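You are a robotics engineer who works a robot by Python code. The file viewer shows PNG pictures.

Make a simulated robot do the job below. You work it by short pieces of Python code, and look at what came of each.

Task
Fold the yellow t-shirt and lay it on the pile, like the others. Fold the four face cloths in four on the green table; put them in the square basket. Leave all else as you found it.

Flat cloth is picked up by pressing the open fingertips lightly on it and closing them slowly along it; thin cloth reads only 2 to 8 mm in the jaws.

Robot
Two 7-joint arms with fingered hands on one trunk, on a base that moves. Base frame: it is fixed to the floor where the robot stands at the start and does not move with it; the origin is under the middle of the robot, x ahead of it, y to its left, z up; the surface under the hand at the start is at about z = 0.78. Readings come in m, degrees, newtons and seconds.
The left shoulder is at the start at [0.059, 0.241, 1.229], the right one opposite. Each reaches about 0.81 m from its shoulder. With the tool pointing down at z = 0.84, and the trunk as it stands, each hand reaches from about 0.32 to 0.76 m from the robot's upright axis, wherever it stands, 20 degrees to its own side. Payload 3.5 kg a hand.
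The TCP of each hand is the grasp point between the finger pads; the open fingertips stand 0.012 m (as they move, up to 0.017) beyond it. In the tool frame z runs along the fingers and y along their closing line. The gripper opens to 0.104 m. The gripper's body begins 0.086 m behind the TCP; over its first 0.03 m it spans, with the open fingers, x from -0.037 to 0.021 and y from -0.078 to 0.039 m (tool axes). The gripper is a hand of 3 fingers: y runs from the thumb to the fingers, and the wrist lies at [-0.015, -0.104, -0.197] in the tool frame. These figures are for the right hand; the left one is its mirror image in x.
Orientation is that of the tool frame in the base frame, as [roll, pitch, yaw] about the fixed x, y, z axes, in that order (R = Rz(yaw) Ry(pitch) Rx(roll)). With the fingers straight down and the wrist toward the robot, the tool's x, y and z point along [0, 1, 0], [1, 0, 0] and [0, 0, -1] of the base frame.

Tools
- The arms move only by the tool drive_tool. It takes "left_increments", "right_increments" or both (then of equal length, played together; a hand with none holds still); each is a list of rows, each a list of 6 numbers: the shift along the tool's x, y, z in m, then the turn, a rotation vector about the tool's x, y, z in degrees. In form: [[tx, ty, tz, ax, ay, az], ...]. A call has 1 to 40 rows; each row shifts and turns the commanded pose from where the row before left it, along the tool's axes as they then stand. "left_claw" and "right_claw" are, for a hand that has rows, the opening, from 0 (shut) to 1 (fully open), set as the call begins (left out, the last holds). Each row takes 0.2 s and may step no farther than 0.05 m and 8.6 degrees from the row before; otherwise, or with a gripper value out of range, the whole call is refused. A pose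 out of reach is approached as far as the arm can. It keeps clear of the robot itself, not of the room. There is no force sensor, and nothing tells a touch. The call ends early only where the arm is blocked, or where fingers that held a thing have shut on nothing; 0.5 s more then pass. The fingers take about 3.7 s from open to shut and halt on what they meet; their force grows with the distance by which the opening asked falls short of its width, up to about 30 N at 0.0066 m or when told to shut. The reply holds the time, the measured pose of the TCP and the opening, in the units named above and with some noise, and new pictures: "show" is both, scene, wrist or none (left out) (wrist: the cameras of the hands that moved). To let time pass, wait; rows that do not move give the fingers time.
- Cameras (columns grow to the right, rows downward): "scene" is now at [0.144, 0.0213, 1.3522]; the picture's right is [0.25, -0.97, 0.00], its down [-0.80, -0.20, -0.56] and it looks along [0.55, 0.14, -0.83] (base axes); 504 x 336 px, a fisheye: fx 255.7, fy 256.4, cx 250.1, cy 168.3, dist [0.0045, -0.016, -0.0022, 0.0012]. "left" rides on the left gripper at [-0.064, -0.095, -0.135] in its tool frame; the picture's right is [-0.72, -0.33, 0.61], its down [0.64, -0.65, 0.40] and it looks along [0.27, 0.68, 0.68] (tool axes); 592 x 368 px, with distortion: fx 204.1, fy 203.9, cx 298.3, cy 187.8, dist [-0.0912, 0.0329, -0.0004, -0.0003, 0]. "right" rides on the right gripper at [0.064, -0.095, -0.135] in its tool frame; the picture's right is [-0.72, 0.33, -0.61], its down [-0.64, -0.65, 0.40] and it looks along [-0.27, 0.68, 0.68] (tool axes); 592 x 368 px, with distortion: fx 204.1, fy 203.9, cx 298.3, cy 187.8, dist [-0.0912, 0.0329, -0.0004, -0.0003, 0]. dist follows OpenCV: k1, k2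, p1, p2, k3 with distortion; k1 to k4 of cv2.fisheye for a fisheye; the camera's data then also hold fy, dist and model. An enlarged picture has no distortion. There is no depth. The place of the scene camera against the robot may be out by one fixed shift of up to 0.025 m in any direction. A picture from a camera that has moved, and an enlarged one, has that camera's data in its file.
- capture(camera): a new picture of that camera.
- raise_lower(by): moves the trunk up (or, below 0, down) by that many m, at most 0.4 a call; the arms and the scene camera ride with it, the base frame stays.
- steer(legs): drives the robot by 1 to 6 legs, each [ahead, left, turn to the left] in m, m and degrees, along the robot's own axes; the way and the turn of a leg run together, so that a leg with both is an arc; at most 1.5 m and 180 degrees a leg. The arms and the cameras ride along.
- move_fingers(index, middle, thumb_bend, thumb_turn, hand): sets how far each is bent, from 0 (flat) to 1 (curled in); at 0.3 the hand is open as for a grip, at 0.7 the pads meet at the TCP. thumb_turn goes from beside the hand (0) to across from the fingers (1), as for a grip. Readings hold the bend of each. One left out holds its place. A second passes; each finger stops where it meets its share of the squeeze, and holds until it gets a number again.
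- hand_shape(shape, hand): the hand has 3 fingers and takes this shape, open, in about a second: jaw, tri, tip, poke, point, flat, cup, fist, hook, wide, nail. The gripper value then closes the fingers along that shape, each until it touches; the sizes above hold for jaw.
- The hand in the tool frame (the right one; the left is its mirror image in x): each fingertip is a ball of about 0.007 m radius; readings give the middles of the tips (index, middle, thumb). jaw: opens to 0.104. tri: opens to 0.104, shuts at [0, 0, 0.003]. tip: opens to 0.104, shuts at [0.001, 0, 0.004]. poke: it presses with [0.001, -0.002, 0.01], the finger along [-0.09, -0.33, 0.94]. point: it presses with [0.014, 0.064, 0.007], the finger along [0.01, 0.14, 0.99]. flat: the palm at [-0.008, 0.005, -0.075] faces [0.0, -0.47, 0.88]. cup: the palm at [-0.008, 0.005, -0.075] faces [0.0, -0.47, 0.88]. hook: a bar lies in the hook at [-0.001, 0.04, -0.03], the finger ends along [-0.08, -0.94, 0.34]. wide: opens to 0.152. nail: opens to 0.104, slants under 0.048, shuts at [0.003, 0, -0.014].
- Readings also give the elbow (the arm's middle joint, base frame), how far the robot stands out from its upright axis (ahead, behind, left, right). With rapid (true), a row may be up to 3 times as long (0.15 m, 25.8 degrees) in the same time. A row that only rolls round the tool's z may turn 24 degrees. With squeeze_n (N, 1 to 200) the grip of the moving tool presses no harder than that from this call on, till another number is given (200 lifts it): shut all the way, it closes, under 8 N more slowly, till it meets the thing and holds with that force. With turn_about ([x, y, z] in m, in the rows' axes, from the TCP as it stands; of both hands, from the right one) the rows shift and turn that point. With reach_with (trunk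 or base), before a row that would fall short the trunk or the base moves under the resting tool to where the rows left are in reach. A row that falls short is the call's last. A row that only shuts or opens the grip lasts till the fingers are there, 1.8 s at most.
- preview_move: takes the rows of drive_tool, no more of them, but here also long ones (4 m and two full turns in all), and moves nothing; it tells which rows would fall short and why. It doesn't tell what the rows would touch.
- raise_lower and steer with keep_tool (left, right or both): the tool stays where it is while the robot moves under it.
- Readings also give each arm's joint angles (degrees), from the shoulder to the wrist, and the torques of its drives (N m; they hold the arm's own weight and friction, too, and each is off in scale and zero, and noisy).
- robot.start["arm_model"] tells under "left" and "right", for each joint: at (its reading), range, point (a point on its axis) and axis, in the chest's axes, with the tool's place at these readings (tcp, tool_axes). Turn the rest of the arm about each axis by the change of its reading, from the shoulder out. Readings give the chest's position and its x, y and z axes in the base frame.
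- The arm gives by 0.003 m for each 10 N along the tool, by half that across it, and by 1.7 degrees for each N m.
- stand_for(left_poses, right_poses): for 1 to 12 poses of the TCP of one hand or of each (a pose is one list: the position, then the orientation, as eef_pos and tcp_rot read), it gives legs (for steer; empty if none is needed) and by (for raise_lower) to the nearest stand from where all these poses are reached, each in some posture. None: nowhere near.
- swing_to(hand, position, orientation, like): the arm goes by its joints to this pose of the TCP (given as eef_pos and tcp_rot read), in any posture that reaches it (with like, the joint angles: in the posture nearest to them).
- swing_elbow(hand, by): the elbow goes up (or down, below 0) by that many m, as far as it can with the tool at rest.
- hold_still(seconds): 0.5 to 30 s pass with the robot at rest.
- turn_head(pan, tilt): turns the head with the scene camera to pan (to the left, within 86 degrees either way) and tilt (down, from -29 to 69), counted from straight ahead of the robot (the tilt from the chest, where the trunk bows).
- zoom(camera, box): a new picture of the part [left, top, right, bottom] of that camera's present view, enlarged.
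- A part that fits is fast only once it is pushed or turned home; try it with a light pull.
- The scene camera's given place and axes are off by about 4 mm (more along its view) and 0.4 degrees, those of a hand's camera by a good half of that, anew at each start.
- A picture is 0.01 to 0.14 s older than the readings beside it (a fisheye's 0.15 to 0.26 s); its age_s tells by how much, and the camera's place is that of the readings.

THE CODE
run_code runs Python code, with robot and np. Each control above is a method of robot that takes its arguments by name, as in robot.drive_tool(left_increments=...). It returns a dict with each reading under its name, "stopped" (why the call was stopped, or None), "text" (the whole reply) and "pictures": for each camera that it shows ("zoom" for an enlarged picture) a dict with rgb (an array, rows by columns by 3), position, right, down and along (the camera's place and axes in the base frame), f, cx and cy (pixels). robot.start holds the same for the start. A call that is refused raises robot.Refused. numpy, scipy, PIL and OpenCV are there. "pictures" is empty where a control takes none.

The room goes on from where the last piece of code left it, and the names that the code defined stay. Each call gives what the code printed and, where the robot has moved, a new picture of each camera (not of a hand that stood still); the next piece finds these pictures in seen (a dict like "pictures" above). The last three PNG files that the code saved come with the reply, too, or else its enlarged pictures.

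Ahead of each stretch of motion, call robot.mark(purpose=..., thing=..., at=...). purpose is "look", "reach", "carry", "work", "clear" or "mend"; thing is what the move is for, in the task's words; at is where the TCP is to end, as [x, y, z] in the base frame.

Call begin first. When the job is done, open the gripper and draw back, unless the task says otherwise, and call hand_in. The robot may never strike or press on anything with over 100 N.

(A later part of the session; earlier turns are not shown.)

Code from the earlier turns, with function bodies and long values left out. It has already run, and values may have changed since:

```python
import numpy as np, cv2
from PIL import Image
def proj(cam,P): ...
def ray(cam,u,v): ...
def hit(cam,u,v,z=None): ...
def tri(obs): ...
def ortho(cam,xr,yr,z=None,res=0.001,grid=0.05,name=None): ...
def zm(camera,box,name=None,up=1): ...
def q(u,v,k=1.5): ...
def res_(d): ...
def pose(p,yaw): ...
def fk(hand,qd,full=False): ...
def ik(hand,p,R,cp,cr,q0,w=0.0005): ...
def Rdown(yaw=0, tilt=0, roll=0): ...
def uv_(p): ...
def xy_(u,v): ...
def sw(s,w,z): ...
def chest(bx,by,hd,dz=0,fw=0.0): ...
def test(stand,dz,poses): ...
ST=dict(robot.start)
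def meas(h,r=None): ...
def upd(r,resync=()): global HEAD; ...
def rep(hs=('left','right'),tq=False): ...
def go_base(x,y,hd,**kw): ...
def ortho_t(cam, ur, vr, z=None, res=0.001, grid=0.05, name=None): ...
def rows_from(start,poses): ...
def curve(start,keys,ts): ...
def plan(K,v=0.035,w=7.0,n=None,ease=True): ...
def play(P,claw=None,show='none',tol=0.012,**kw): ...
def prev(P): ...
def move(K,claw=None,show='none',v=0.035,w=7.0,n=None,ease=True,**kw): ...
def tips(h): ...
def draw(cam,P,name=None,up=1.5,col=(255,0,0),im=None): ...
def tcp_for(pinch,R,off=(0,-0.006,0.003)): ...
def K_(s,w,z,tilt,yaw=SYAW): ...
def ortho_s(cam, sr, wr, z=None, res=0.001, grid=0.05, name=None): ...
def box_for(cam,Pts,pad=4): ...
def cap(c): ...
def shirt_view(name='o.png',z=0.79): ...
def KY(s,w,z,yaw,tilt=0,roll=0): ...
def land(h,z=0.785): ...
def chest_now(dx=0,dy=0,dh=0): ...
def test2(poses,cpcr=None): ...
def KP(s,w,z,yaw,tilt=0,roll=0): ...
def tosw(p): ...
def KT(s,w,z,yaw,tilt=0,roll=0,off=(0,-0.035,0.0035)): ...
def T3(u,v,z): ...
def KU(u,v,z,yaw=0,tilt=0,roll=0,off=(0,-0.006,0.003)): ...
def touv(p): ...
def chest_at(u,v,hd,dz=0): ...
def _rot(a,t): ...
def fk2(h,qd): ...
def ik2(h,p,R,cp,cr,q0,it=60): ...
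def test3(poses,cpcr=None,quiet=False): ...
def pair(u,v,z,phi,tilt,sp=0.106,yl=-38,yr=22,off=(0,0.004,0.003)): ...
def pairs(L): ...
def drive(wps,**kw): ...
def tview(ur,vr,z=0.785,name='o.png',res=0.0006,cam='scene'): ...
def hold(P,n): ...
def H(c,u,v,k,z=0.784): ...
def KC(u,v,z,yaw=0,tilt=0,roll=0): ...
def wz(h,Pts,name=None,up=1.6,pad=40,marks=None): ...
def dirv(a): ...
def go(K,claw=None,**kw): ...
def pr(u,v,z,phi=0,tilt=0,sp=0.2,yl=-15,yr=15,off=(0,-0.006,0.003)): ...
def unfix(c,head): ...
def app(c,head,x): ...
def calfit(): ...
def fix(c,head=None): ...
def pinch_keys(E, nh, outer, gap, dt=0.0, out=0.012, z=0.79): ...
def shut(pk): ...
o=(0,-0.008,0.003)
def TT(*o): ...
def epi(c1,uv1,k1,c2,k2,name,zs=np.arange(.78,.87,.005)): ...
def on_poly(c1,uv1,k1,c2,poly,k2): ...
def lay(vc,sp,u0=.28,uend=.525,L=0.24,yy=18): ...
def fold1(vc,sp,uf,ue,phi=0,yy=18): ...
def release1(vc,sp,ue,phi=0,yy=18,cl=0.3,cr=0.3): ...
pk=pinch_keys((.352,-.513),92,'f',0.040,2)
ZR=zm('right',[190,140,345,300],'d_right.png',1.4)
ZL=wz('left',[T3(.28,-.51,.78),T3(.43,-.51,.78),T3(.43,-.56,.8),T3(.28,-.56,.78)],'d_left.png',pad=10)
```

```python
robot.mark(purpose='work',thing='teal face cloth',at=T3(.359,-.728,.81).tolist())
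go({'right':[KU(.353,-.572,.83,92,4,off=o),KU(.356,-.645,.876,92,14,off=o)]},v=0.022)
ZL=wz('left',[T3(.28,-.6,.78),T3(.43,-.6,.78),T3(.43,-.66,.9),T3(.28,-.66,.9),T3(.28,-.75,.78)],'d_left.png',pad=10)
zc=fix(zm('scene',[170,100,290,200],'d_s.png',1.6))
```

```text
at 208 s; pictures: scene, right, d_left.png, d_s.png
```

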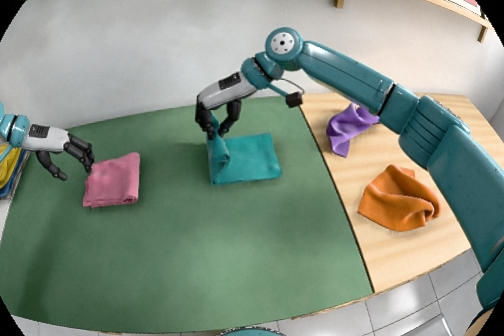

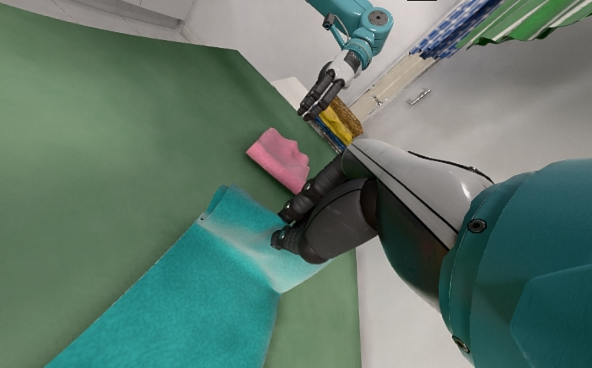

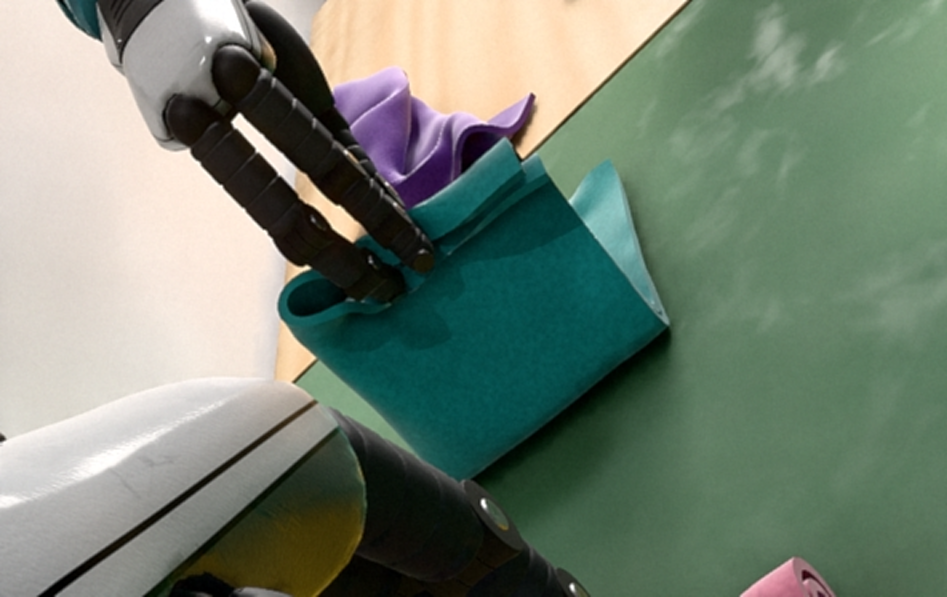

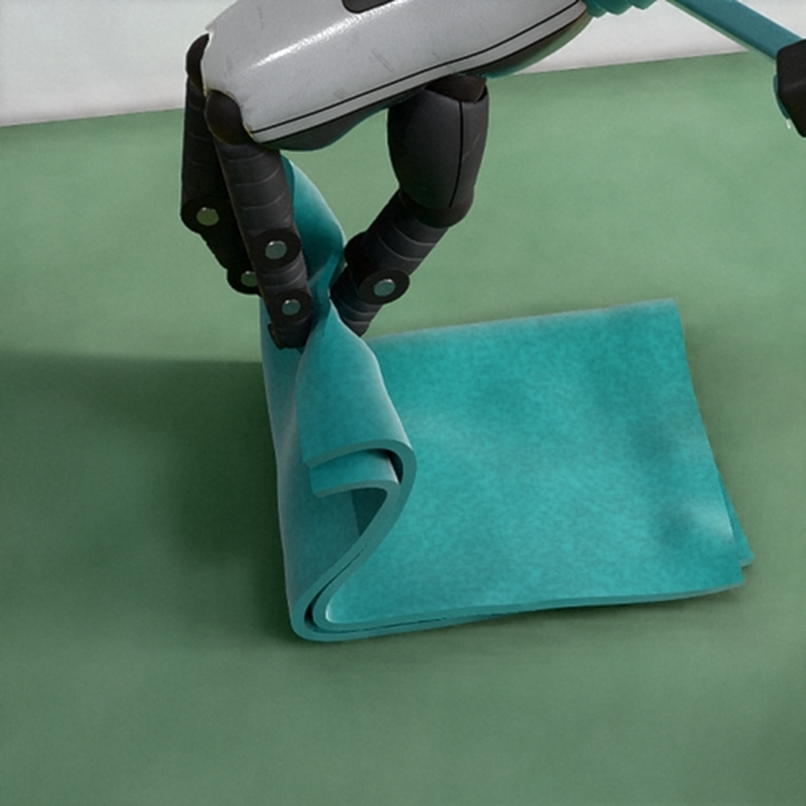

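```python
go({'right':[KU(.359,-.695,.852,92,28,off=o),KU(.360,-.726,.812,92,40,off=o)]},v=0.018); rep(('right',))
zc=tview((.25,.47),(-.84,-.58),z=0.792,res=0.0004)
```

```text
right [ 0.8821 -0.252   0.8196] off [ 0.  -0.8  0.2] rot 0.3 gap 0.0 q [64, 25, -53, 46, 132, -76, -98] elb [0.735, -0.57, 0.97]
t 209.6 base [0.3105, -0.3586, 20.2] chest [0.3749, -0.335, 1.131] [0.9203, 0.3388, -0.1953]
at 210 s; pictures: scene, right, o.png
```

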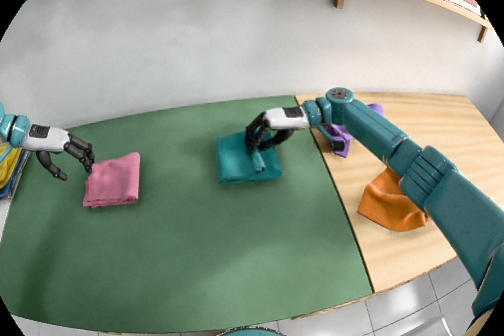

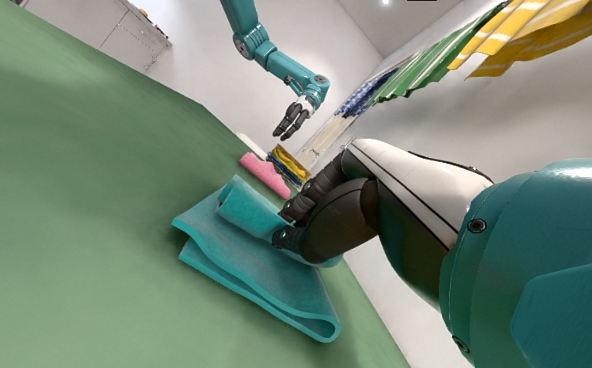

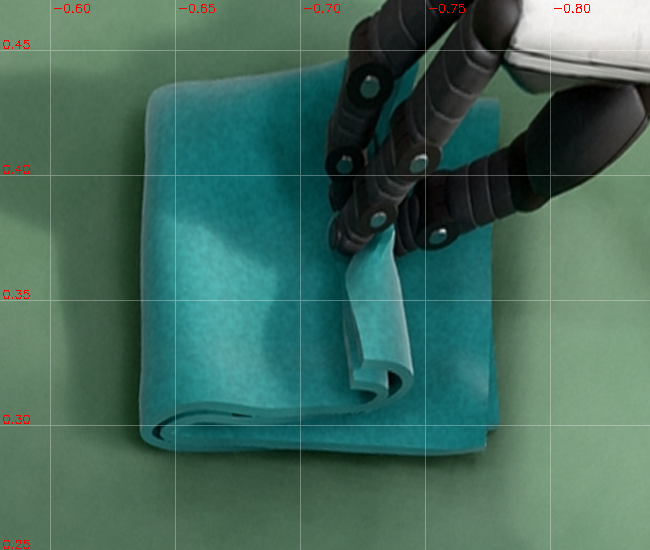

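```python
go({'right':[KU(.359,-.747,.808,92,41,off=o)]},n=3,ease=False)
robot.mark(purpose='clear',thing='teal face cloth',at=T3(.36,-.79,.87).tolist())
go({'right':[KU(.359,-.751,.810,92,40,off=o),KU(.360,-.775,.812,92,38,off=o),KU(.36,-.795,.828,92,34,off=o),KU(.355,-.78,.875,92,20,off=o)]},v=0.012,ease=False,wait=2,claw={'right':0.3}); rep(('right',))
zc=tview((.25,.47),(-.84,-.58),z=0.795,res=0.0004)
ZR=zm('right',[130,130,330,330],'d_right.png',1.4)
```

```text
right [ 0.8955 -0.302   0.881 ] off [ 0.6 -0.4  0.4] rot 0.3 gap 0.0336 q [75, 38, -61, 68, 120, -73, -74] elb [0.753, -0.627, 1.026]
t 214.7 base [0.3105, -0.3586, 20.2] chest [0.3753, -0.3349, 1.1302] [0.9202, 0.3388, -0.1963]
at 215 s; pictures: scene, right, o.png, d_right.png
```

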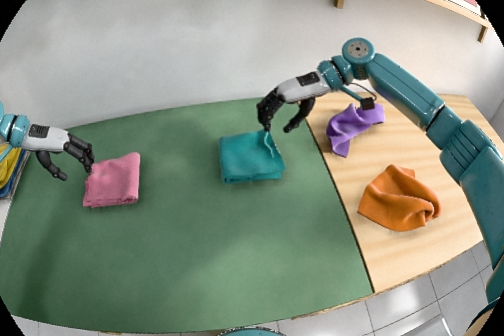

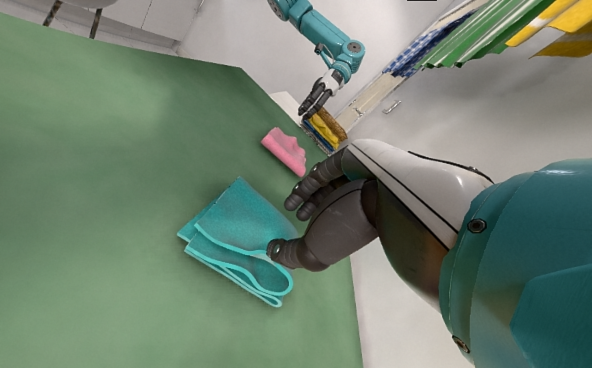

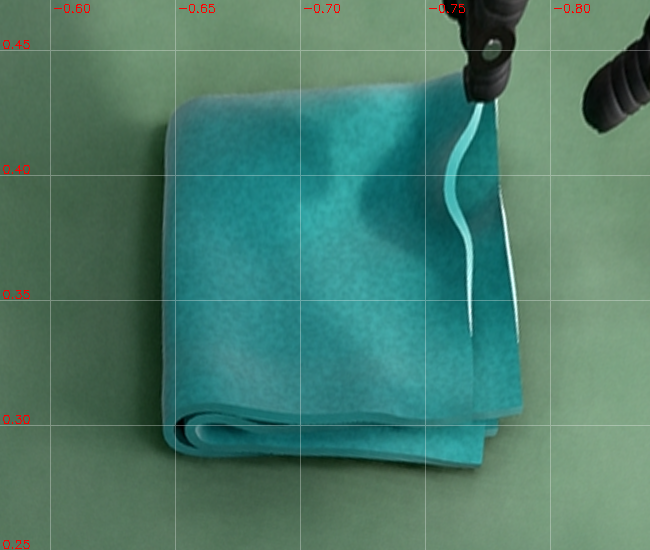

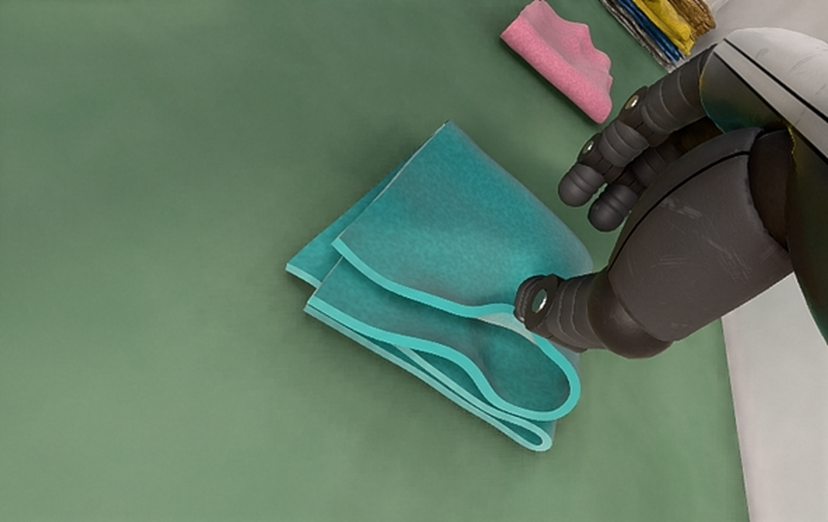

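```python
pl=pinch_keys((.343,-.451),-88,'f',0.048,4,z=0.791); prr=pinch_keys((.357,-.645),90,'f',0.048,4,z=0.791)
robot.mark(purpose='reach',thing='folded face cloths',at=T3(*prr['c'],.791).tolist())
go({'left':[KC(*pl['c'],.85,pl['yaw'],pl['t'])],'right':[KC(*prr['c'],.85,prr['yaw'],prr['t'])]},claw={'left':0.465,'right':0.465}); rep()
ZR=zm('right',[150,90,380,290]); ZL=zm('left',[210,90,440,290])
for h,c in(('left',ZL),('right',ZR)):
    Pt=np.vstack([land('left'),land('right')]); Pt[[0,1,3,4],2]=0.782; Pt[[2,5],2]=0.797
    draw(c,Pt,'d_%s.png'%h,up=1.6)
```

```text
left [0.7662 0.0153 0.8499] off [-0.7 -0.  -0.1] rot 0.2 gap 0.0479 q [80, 40, -69, 78, 100, -75, -58] elb [0.47, 0.143, 1.046]
right [ 0.8599 -0.1978  0.8494] off [ 0.2  0.  -0.6] rot 0.3 gap 0.0479 q [86, 19, -78, 68, 98, -67, -48] elb [0.77, -0.524, 1.056]
t 216.8 base [0.3105, -0.3586, 20.2] chest [0.3753, -0.3348, 1.13] [0.9201, 0.3388, -0.1964]
at 217 s; pictures: scene, right, left, d_left.png, d_right.png
```

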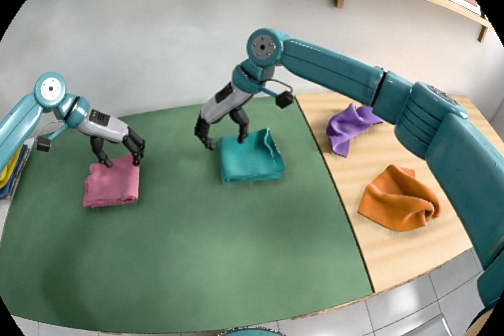

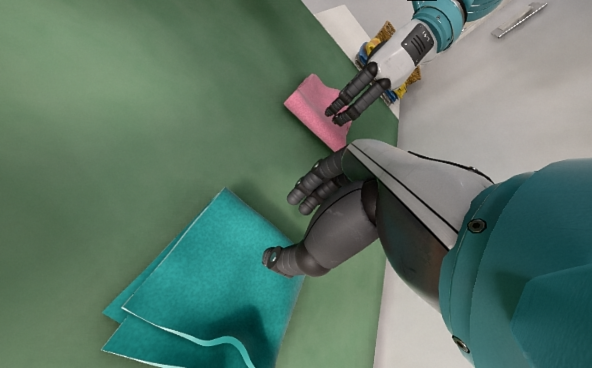

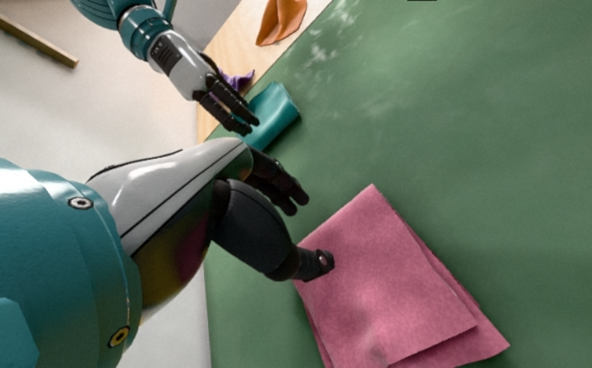

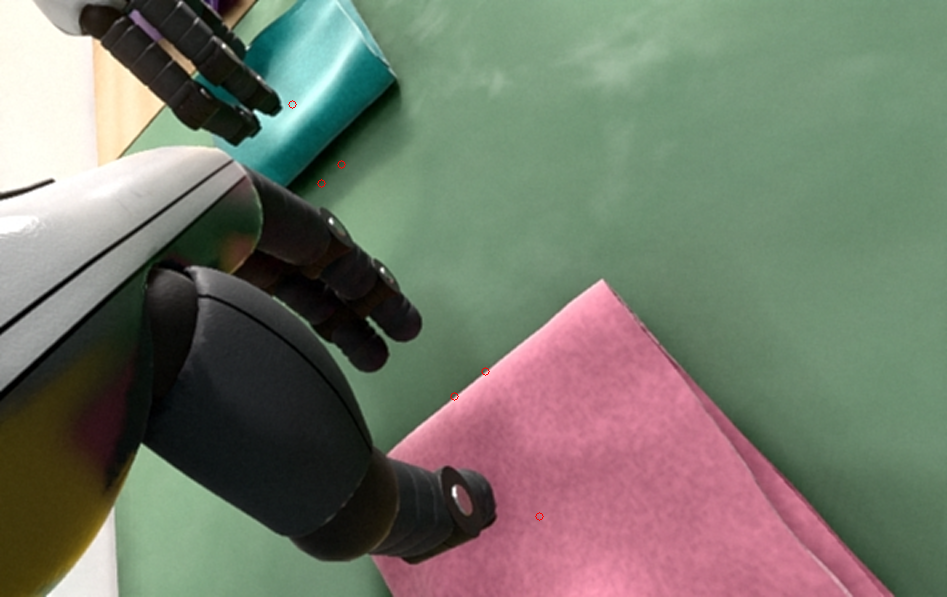

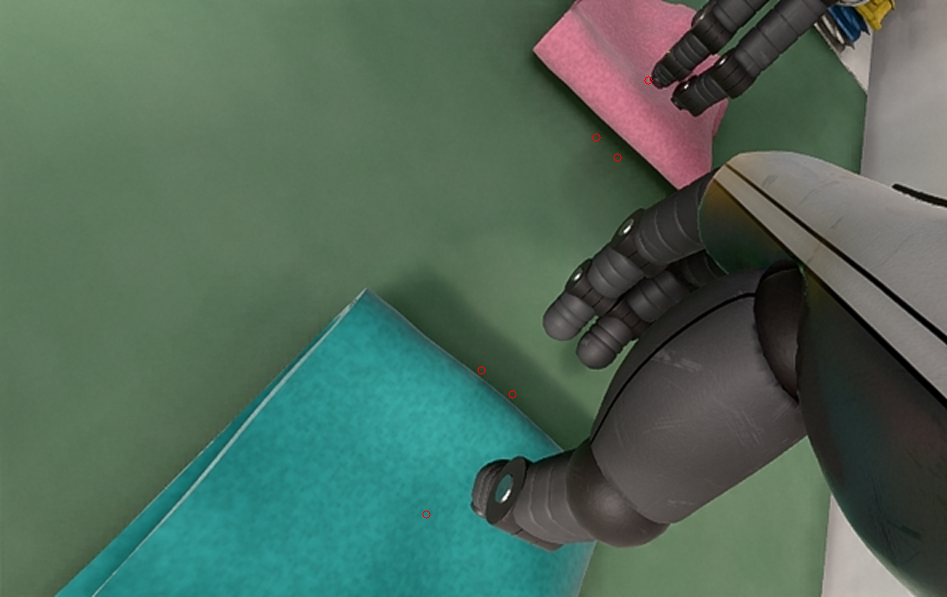

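```python
go({'left':pl['down'],'right':prr['down']},v=0.018); rep()
shut({'left':pl,'right':prr}); rep(tq=True)
ZR=zm('right',[150,90,380,290],'d_right.png',1.5); ZL=zm('left',[210,90,440,290],'d_left.png',1.5)
```

```text
left [0.7666 0.0151 0.7966] off [-0.3 -0.2  5.6] rot 0.6 gap 0.0486 q [75, 38, -69, 73, 98, -71, -62] elb [0.471, 0.132, 1.022]
right [ 0.8593 -0.197   0.7968] off [-0.4  0.8  5.8] rot 0.4 gap 0.0485 q [81, 17, -78, 63, 96, -64, -52] elb [0.761, -0.515, 1.029]
t 218.3 base [0.3105, -0.3586, 20.2] chest [0.3736, -0.3357, 1.1304] [0.9205, 0.339, -0.1943]
left [0.7613 0.0274 0.7971] off [-1.2  1.   6.1] rot 0.5 gap 0.0112 q [74, 40, -68, 73, 99, -71, -65] elb [0.463, 0.137, 1.021]
   tq [8.38, 0.92, 1.98, 1.19, 0.04, 0.61, -0.02] tips [[-0.0038, 0.0039, 0.0013], [0.0097, 0.0031, 0.0031], [0.0007, -0.019, 0.0028]] bend [0.72, 0.71, 0.58, 1.0]
right [ 0.8629 -0.2076  0.7983] off [-0.9  1.5  7.3] rot 0.4 gap 0.0068 q [81, 19, -79, 64, 98, -63, -54] elb [0.763, -0.527, 1.031]
   tq [8.58, 1.31, 0.47, 1.12, -0.63, -0.16, 0.11] tips [[0.0064, -0.0007, 0.0029], [-0.0118, 0.0017, 0.004], [-0.0008, -0.0221, 0.0015]] bend [0.71, 0.71, 0.58, 1.0]
t 220.9 base [0.3105, -0.3585, 20.2] chest [0.3729, -0.3358, 1.1308] [0.9206, 0.3392, -0.1936]
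at 221 s; pictures: scene, right, left, d_right.png, d_left.png
```

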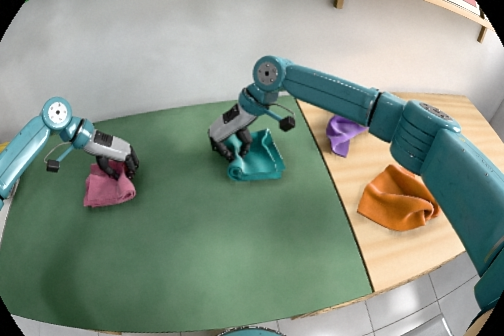

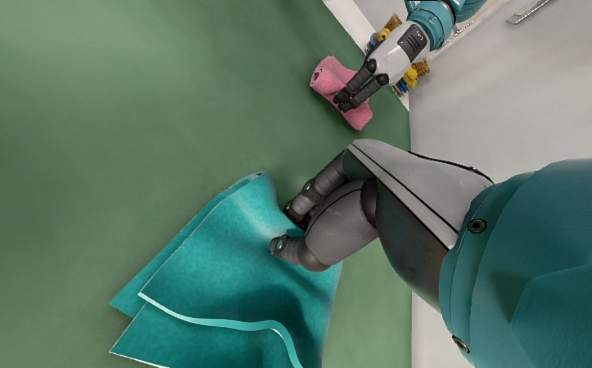

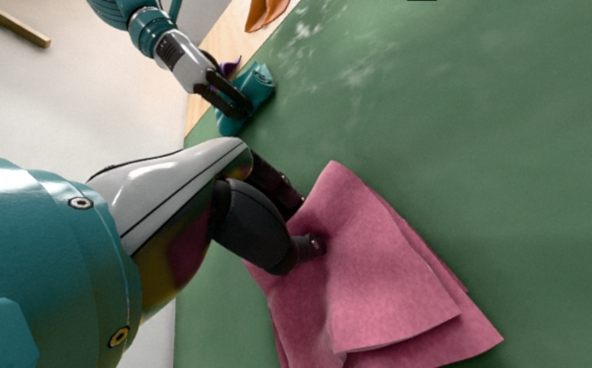

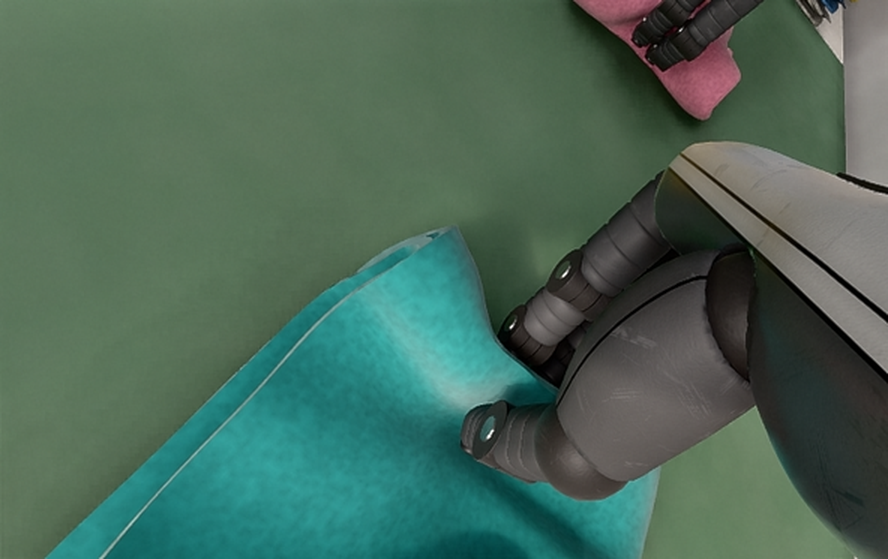

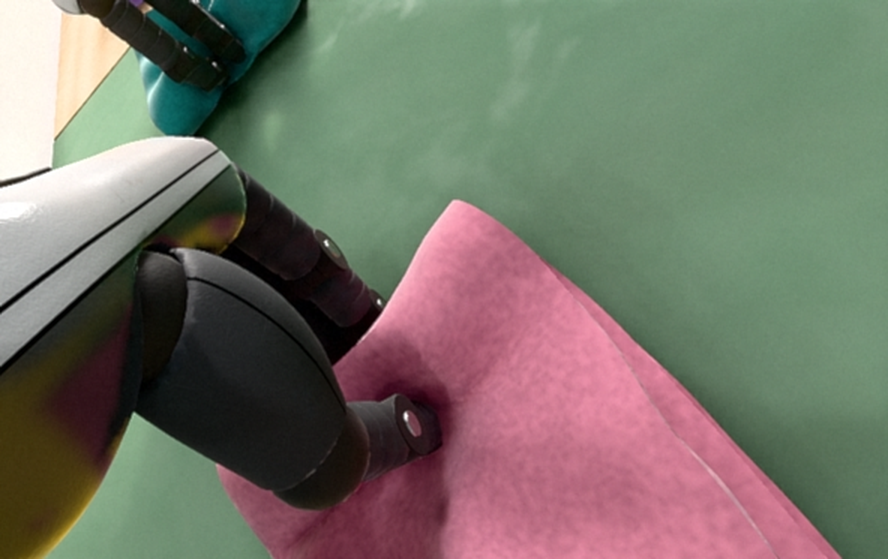

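```python
robot.mark(purpose='carry',thing='folded face cloths',at=T3(.49,.33,.81).tolist())
go({'left':[KU(.343,-.395,.85,-86,0,off=o),KU(.343,-.39,.93,-70,5,off=o),KU(.34,-.45,1.02,-22,16,off=o)],
    'right':[KU(.357,-.70,.85,88,0,off=o),KU(.352,-.72,.93,70,5,off=o),KU(.34,-.76,1.02,15,16,off=o)]},v=0.028,w=6.5); rep()
ZS=fix(zm('scene',[60,20,330,200],'d_s.png',2))
```

```text
left [ 0.7776 -0.0031  1.0248] off [-0.1 -0.4 -0.3] rot 0.1 gap 0.0 q [90, 55, -64, 120, 57, -67, 44] elb [0.413, 0.181, 1.099]
right [ 0.8824 -0.2906  1.0249] off [ 0.4 -0.6 -0.2] rot 0.4 gap 0.0 q [98, 47, -74, 122, 49, -76, 61] elb [0.759, -0.664, 1.12]
t 224.8 base [0.3105, -0.3586, 20.2] chest [0.3752, -0.3349, 1.1303] [0.9202, 0.3388, -0.196]
at 225 s; pictures: scene, right, left, d_s.png
```

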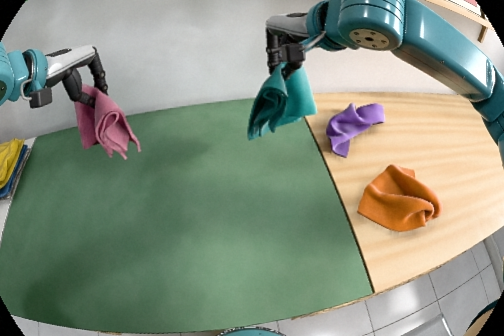

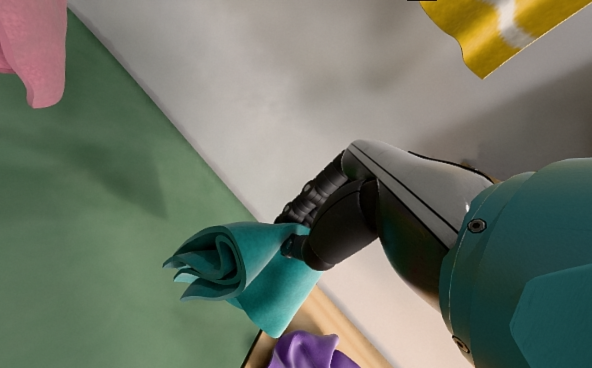

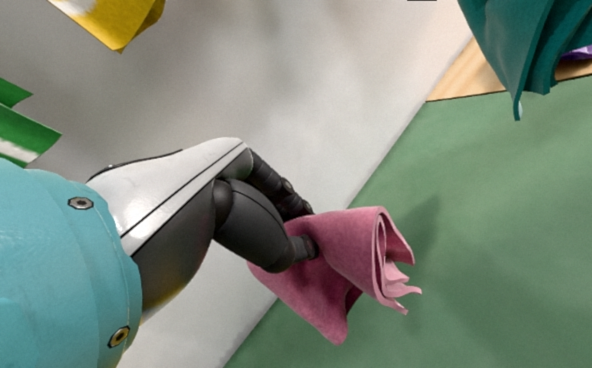

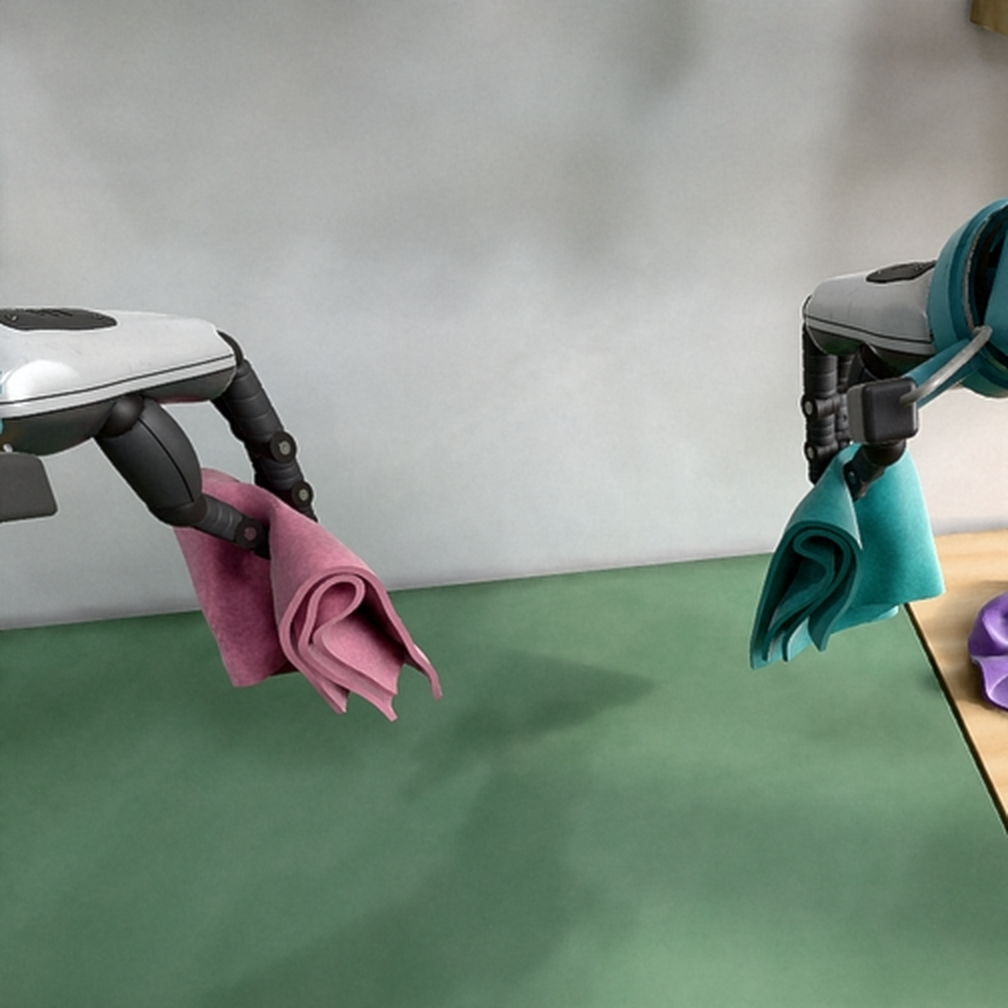

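```python
drive([(-.275,-.22,0),(-.275,.14,0),(-.175,.33,0)]); rep(); print(ST['stands out'])
BS=fix(zm('scene',[130,55,290,200],'d_s.png',2))
```

```text
base uv [-0.179  0.33 ] 0.0
left [0.4891 0.9116 1.0243] off [0. 0. 0.] rot 0.0 gap 0.0 q [90, 55, -64, 120, 57, -67, 43] elb [0.125, 1.097, 1.099]
right [0.5925 0.6231 1.0246] off [0. 0. 0.] rot 0.0 gap 0.0 q [98, 47, -74, 121, 49, -76, 61] elb [0.468, 0.25, 1.12]
t 231.7 base [0.0172, 0.5548, 19.9] chest [0.0854, 0.5807, 1.1303] [0.9217, 0.3345, -0.1962]
[0.6, 0.24, 0.54, 0.51]
at 232 s; pictures: scene, right, left, d_s.png
```

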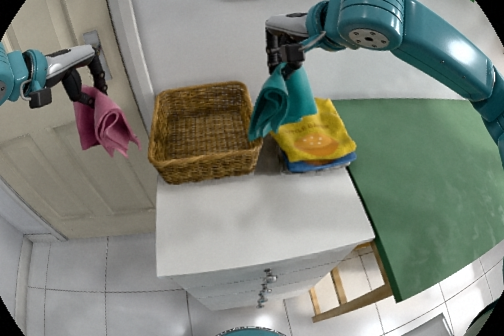

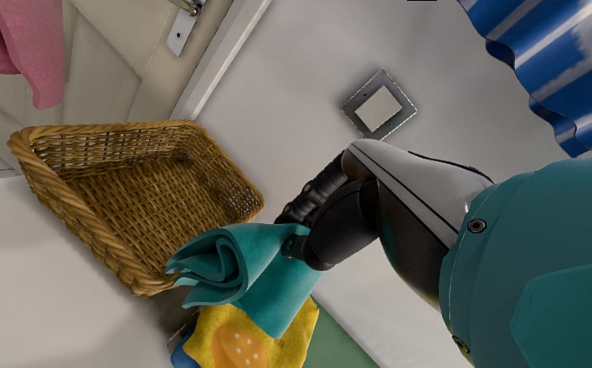

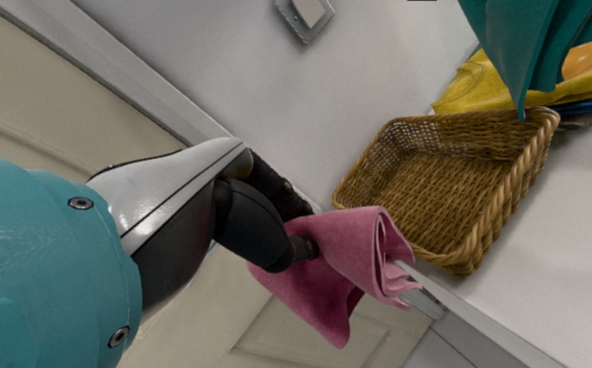

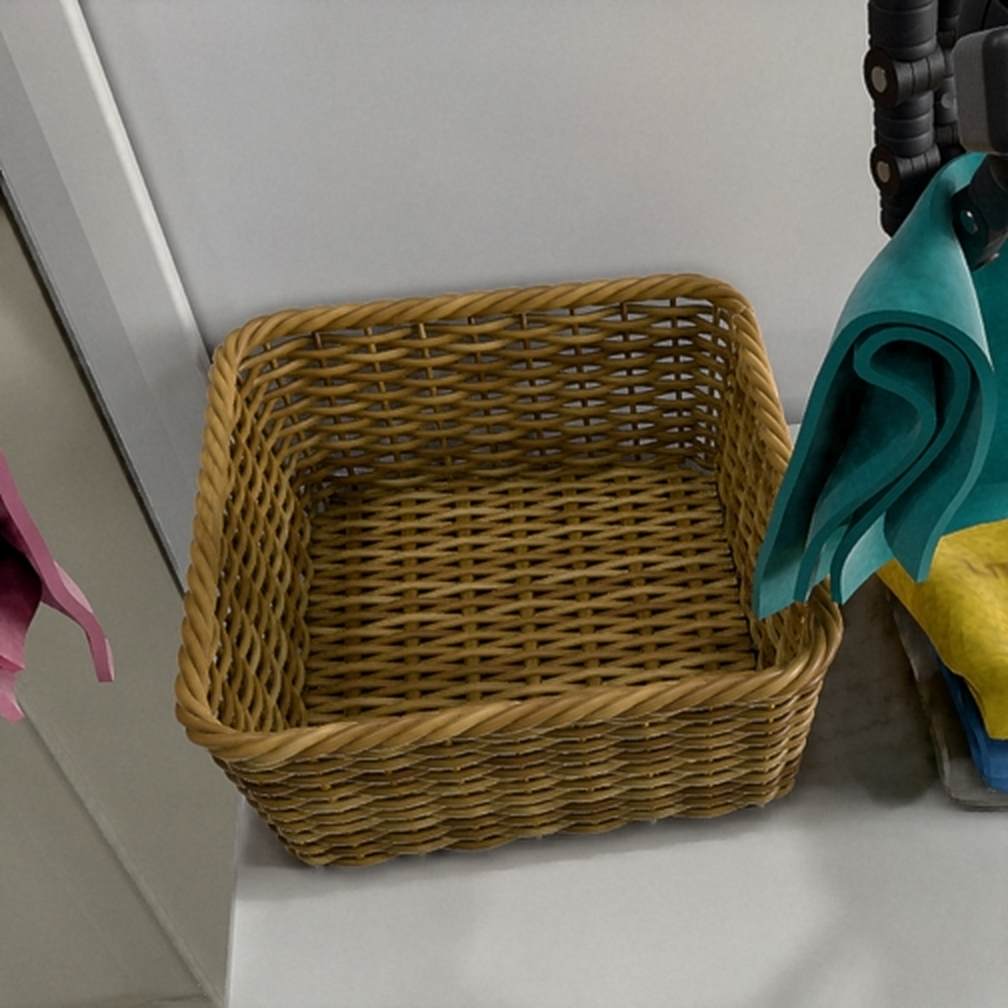

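```python
BL=zm('left',[320,90,570,290]); BR=zm('right',[0,100,280,310])
rows_=[np.hstack([ortho_t(c,(0.30,0.62),(0.18,0.48),z=z,res=0.0007,grid=0.05) for c in (BS,BL,BR)]) for z in (0.878,0.79)]
Image.fromarray(np.vstack(rows_)).save('o.png')
# how low the cloths hang
print(TT((BS,760,617,2),(seen['right'],163,266,1),(seen['left'],521,120,1)))
```

```text
(array([0.356, 0.252, 0.888]), array([2.3, 2.1, 0.7]))
at 234 s; pictures: o.png
```

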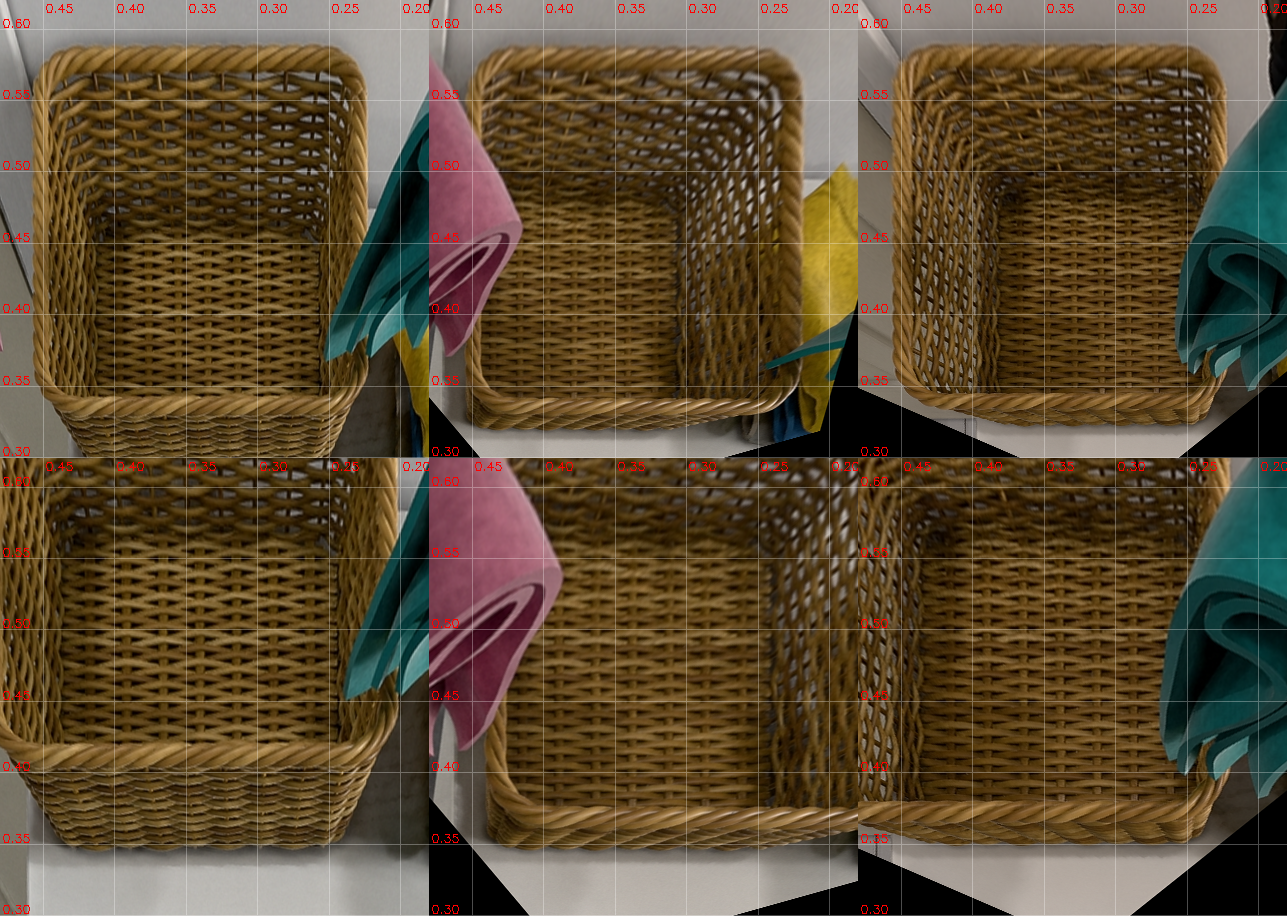

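```python
robot.mark(purpose='carry',thing='teal face cloth',at=T3(.50,.34,.815).tolist())
go({'right':[KU(.40,.27,1.035,8,12,off=o),KU(.415,.34,1.02,0,8,off=o),KU(.412,.34,.935,0,4,off=o)],
    'left':[KU(.36,.55,1.03,-20,18,off=o),KU(.35,.58,1.035,-15,18,off=o),KU(.35,.58,1.035,-15,18,off=o)]},v=0.022); rep()
ZR=zm('right',[100,120,400,360],'d_right.png',1.5); ZS=fix(zm('scene',[130,55,290,200],'d_s.png',1.7))
```

```text
left [0.4363 0.9697 1.0404] off [-0.  -0.4  0.1] rot 0.1 gap 0.0 q [88, 69, -59, 128, 60, -67, 46] elb [0.051, 1.115, 1.11]
right [0.5777 0.7667 0.939 ] off [ 0.7 -0.9  0.4] rot 0.4 gap 0.0 q [96, 11, -83, 90, 44, -87, 77] elb [0.479, 0.434, 1.101]
t 237.2 base [0.0173, 0.5553, 19.8] chest [0.0856, 0.5811, 1.1295] [0.9216, 0.3345, -0.1969]
at 238 s; pictures: scene, right, left, d_right.png, d_s.png
```

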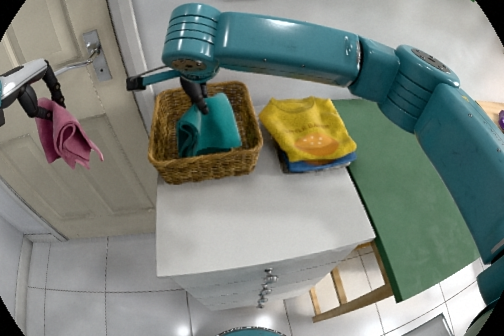

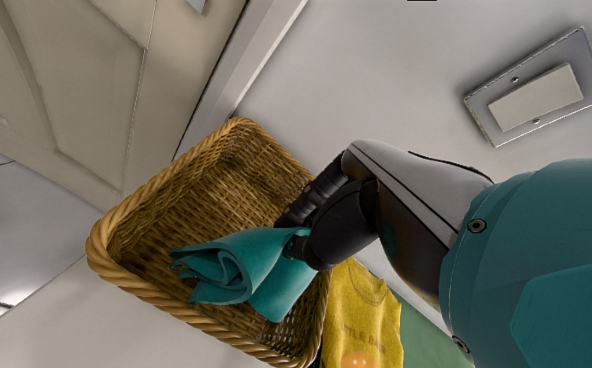

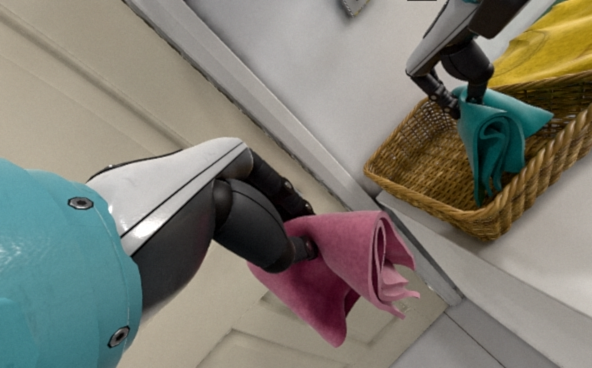

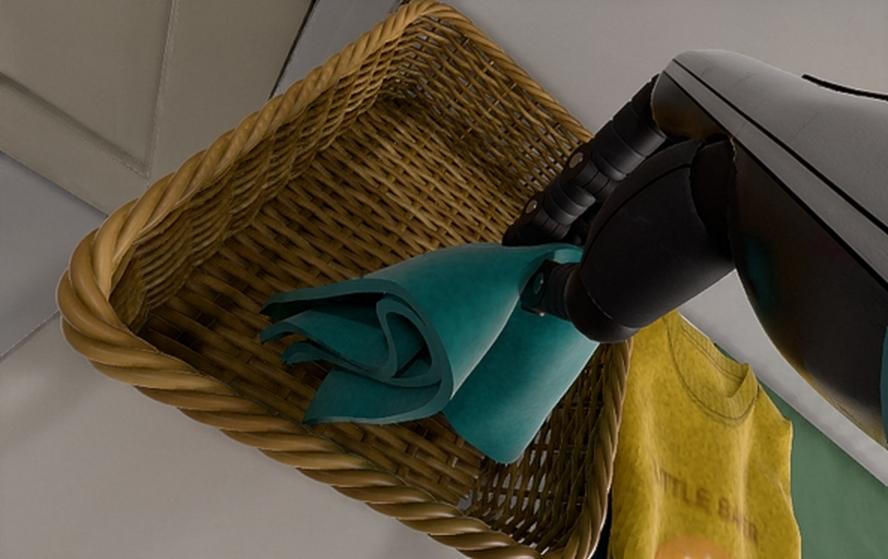

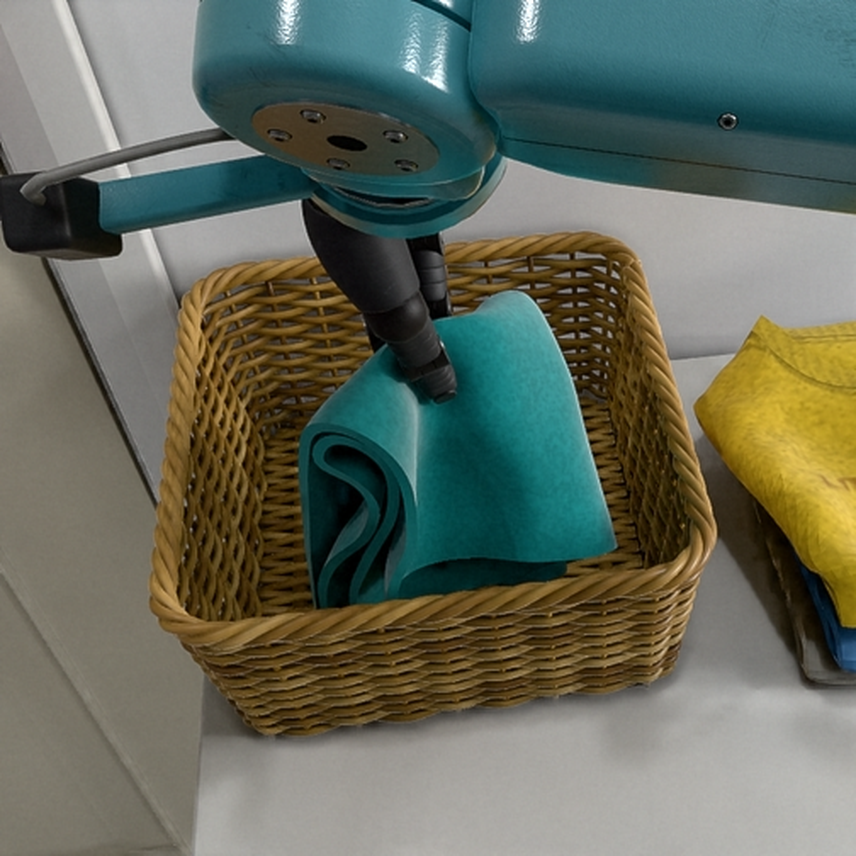

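```python
go({'right':[KU(.418,.34,.912,-10,3,off=o),KU(.45,.34,.878,-10,3,off=o),KU(.485,.34,.84,-7,5,off=o),KU(.503,.34,.815,-5,7,off=o)]},v=0.014); rep(('right',),tq=True)
ZR=zm('right',[60,120,400,368],'d_right.png',1.5); ZL=wz('left',[T3(.36,.25,.79),T3(.57,.25,.88),T3(.57,.44,.88),T3(.36,.44,.88)],'d_left.png',pad=5)
```

```text
right [0.6638 0.7968 0.8203] off [ 1.2 -1.1  1.3] rot 0.3 gap 0.0 q [86, 0, -89, 55, 35, -64, 74] elb [0.449, 0.49, 1.048]
   tq [15.56, -1.21, 3.54, 1.08, -0.66, 0.37, 0.14] tips [[0.0051, -0.0041, 0.0009], [-0.0123, 0.0036, 0.0063], [-0.0107, -0.0167, 0.0008]] bend [0.73, 0.7, 0.62, 1.0]
t 241.1 base [0.0173, 0.5553, 19.8] chest [0.0855, 0.581, 1.1296] [0.9216, 0.3345, -0.1967]
at 241 s; pictures: scene, right, d_right.png, d_left.png
```

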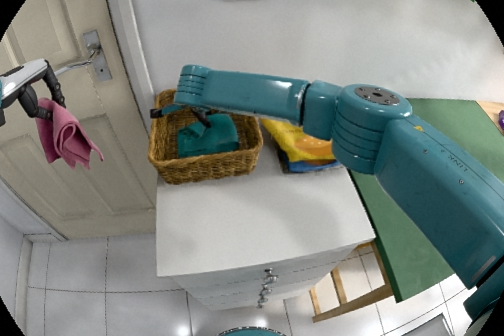

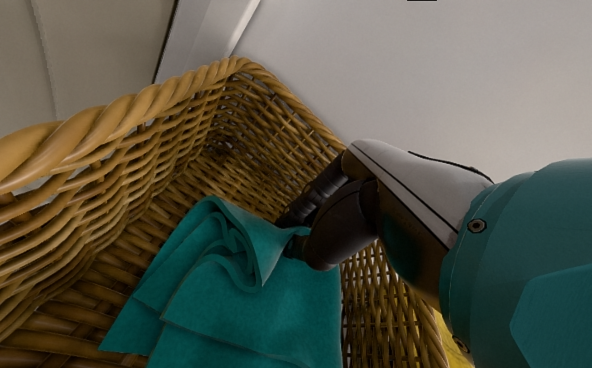

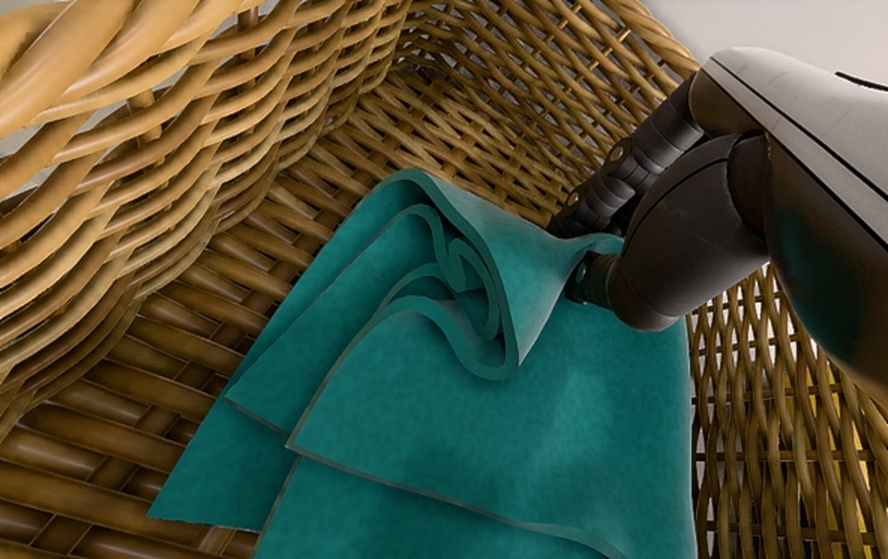

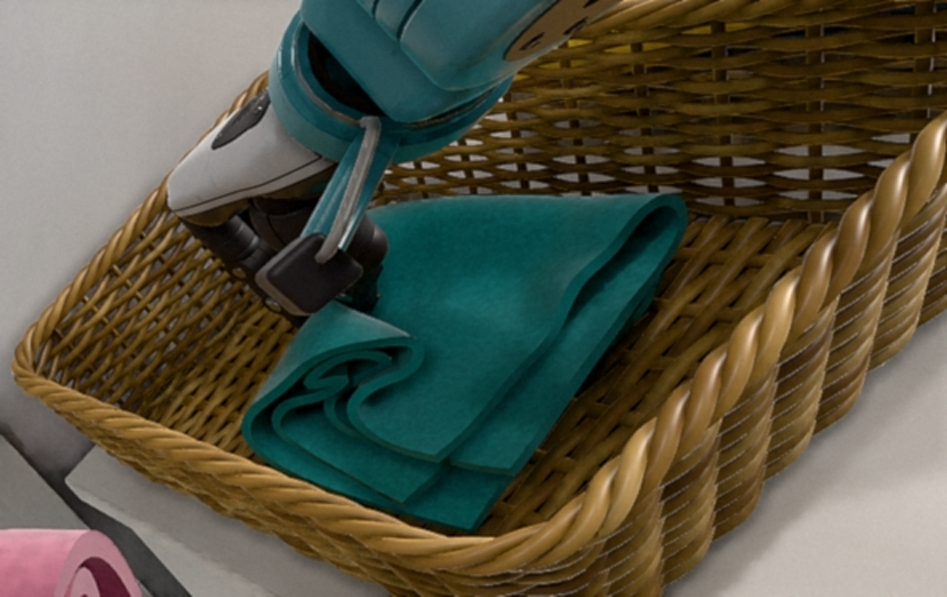

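```python
go({'right':[KU(.506,.338,.812,-28,-3,off=o)]},w=6); rep(('right',),tq=True)
ZR0=zm('right',[60,120,400,368],'d_right0.png',1.5)
go({'right':[KU(.503,.339,.814,-28,-3,off=o)]},n=2,ease=False,claw={'right':0.26}); rep(('right',),tq=True)
ZR=zm('right',[60,120,400,368],'d_right.png',1.5); ZL=wz('left',[T3(.36,.25,.79),T3(.57,.25,.88),T3(.57,.44,.88),T3(.36,.44,.88)],'d_left.png',pad=5)
```

```text
right [0.6665 0.7933 0.8157] off [-0.3 -0.6  1.1] rot 2.6 gap 0.0 q [88, -20, -83, 15, 42, -66, 72] elb [0.391, 0.576, 1.067]
   tq [15.65, -0.45, 0.54, 1.86, -0.52, 0.17, 0.24] tips [[0.0046, -0.0059, 0.0012], [-0.0113, 0.0034, 0.0059], [-0.0133, -0.016, 0.0007]] bend [0.73, 0.7, 0.62, 1.0]
t 242.7 base [0.0173, 0.5553, 19.8] chest [0.0851, 0.5812, 1.1305] [0.9218, 0.3345, -0.1958]
right [0.6637 0.7923 0.8176] off [ 0.1 -1.5  1. ] rot 2.6 gap 0.0293 q [88, -16, -84, 24, 41, -70, 75] elb [0.405, 0.561, 1.063]
   tq [15.69, -1.8, 1.03, 1.66, -0.53, 0.27, 0.14] tips [[0.0062, 0.0197, 0.0044], [-0.0105, 0.0222, 0.0049], [0.0019, -0.0214, 0.0031]] bend [0.6, 0.59, 0.59, 1.0]
t 244.2 base [0.0173, 0.5553, 19.8] chest [0.0853, 0.581, 1.1305] [0.9218, 0.3345, -0.1959]
at 245 s; pictures: scene, right, d_right0.png, d_right.png, d_left.png
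```

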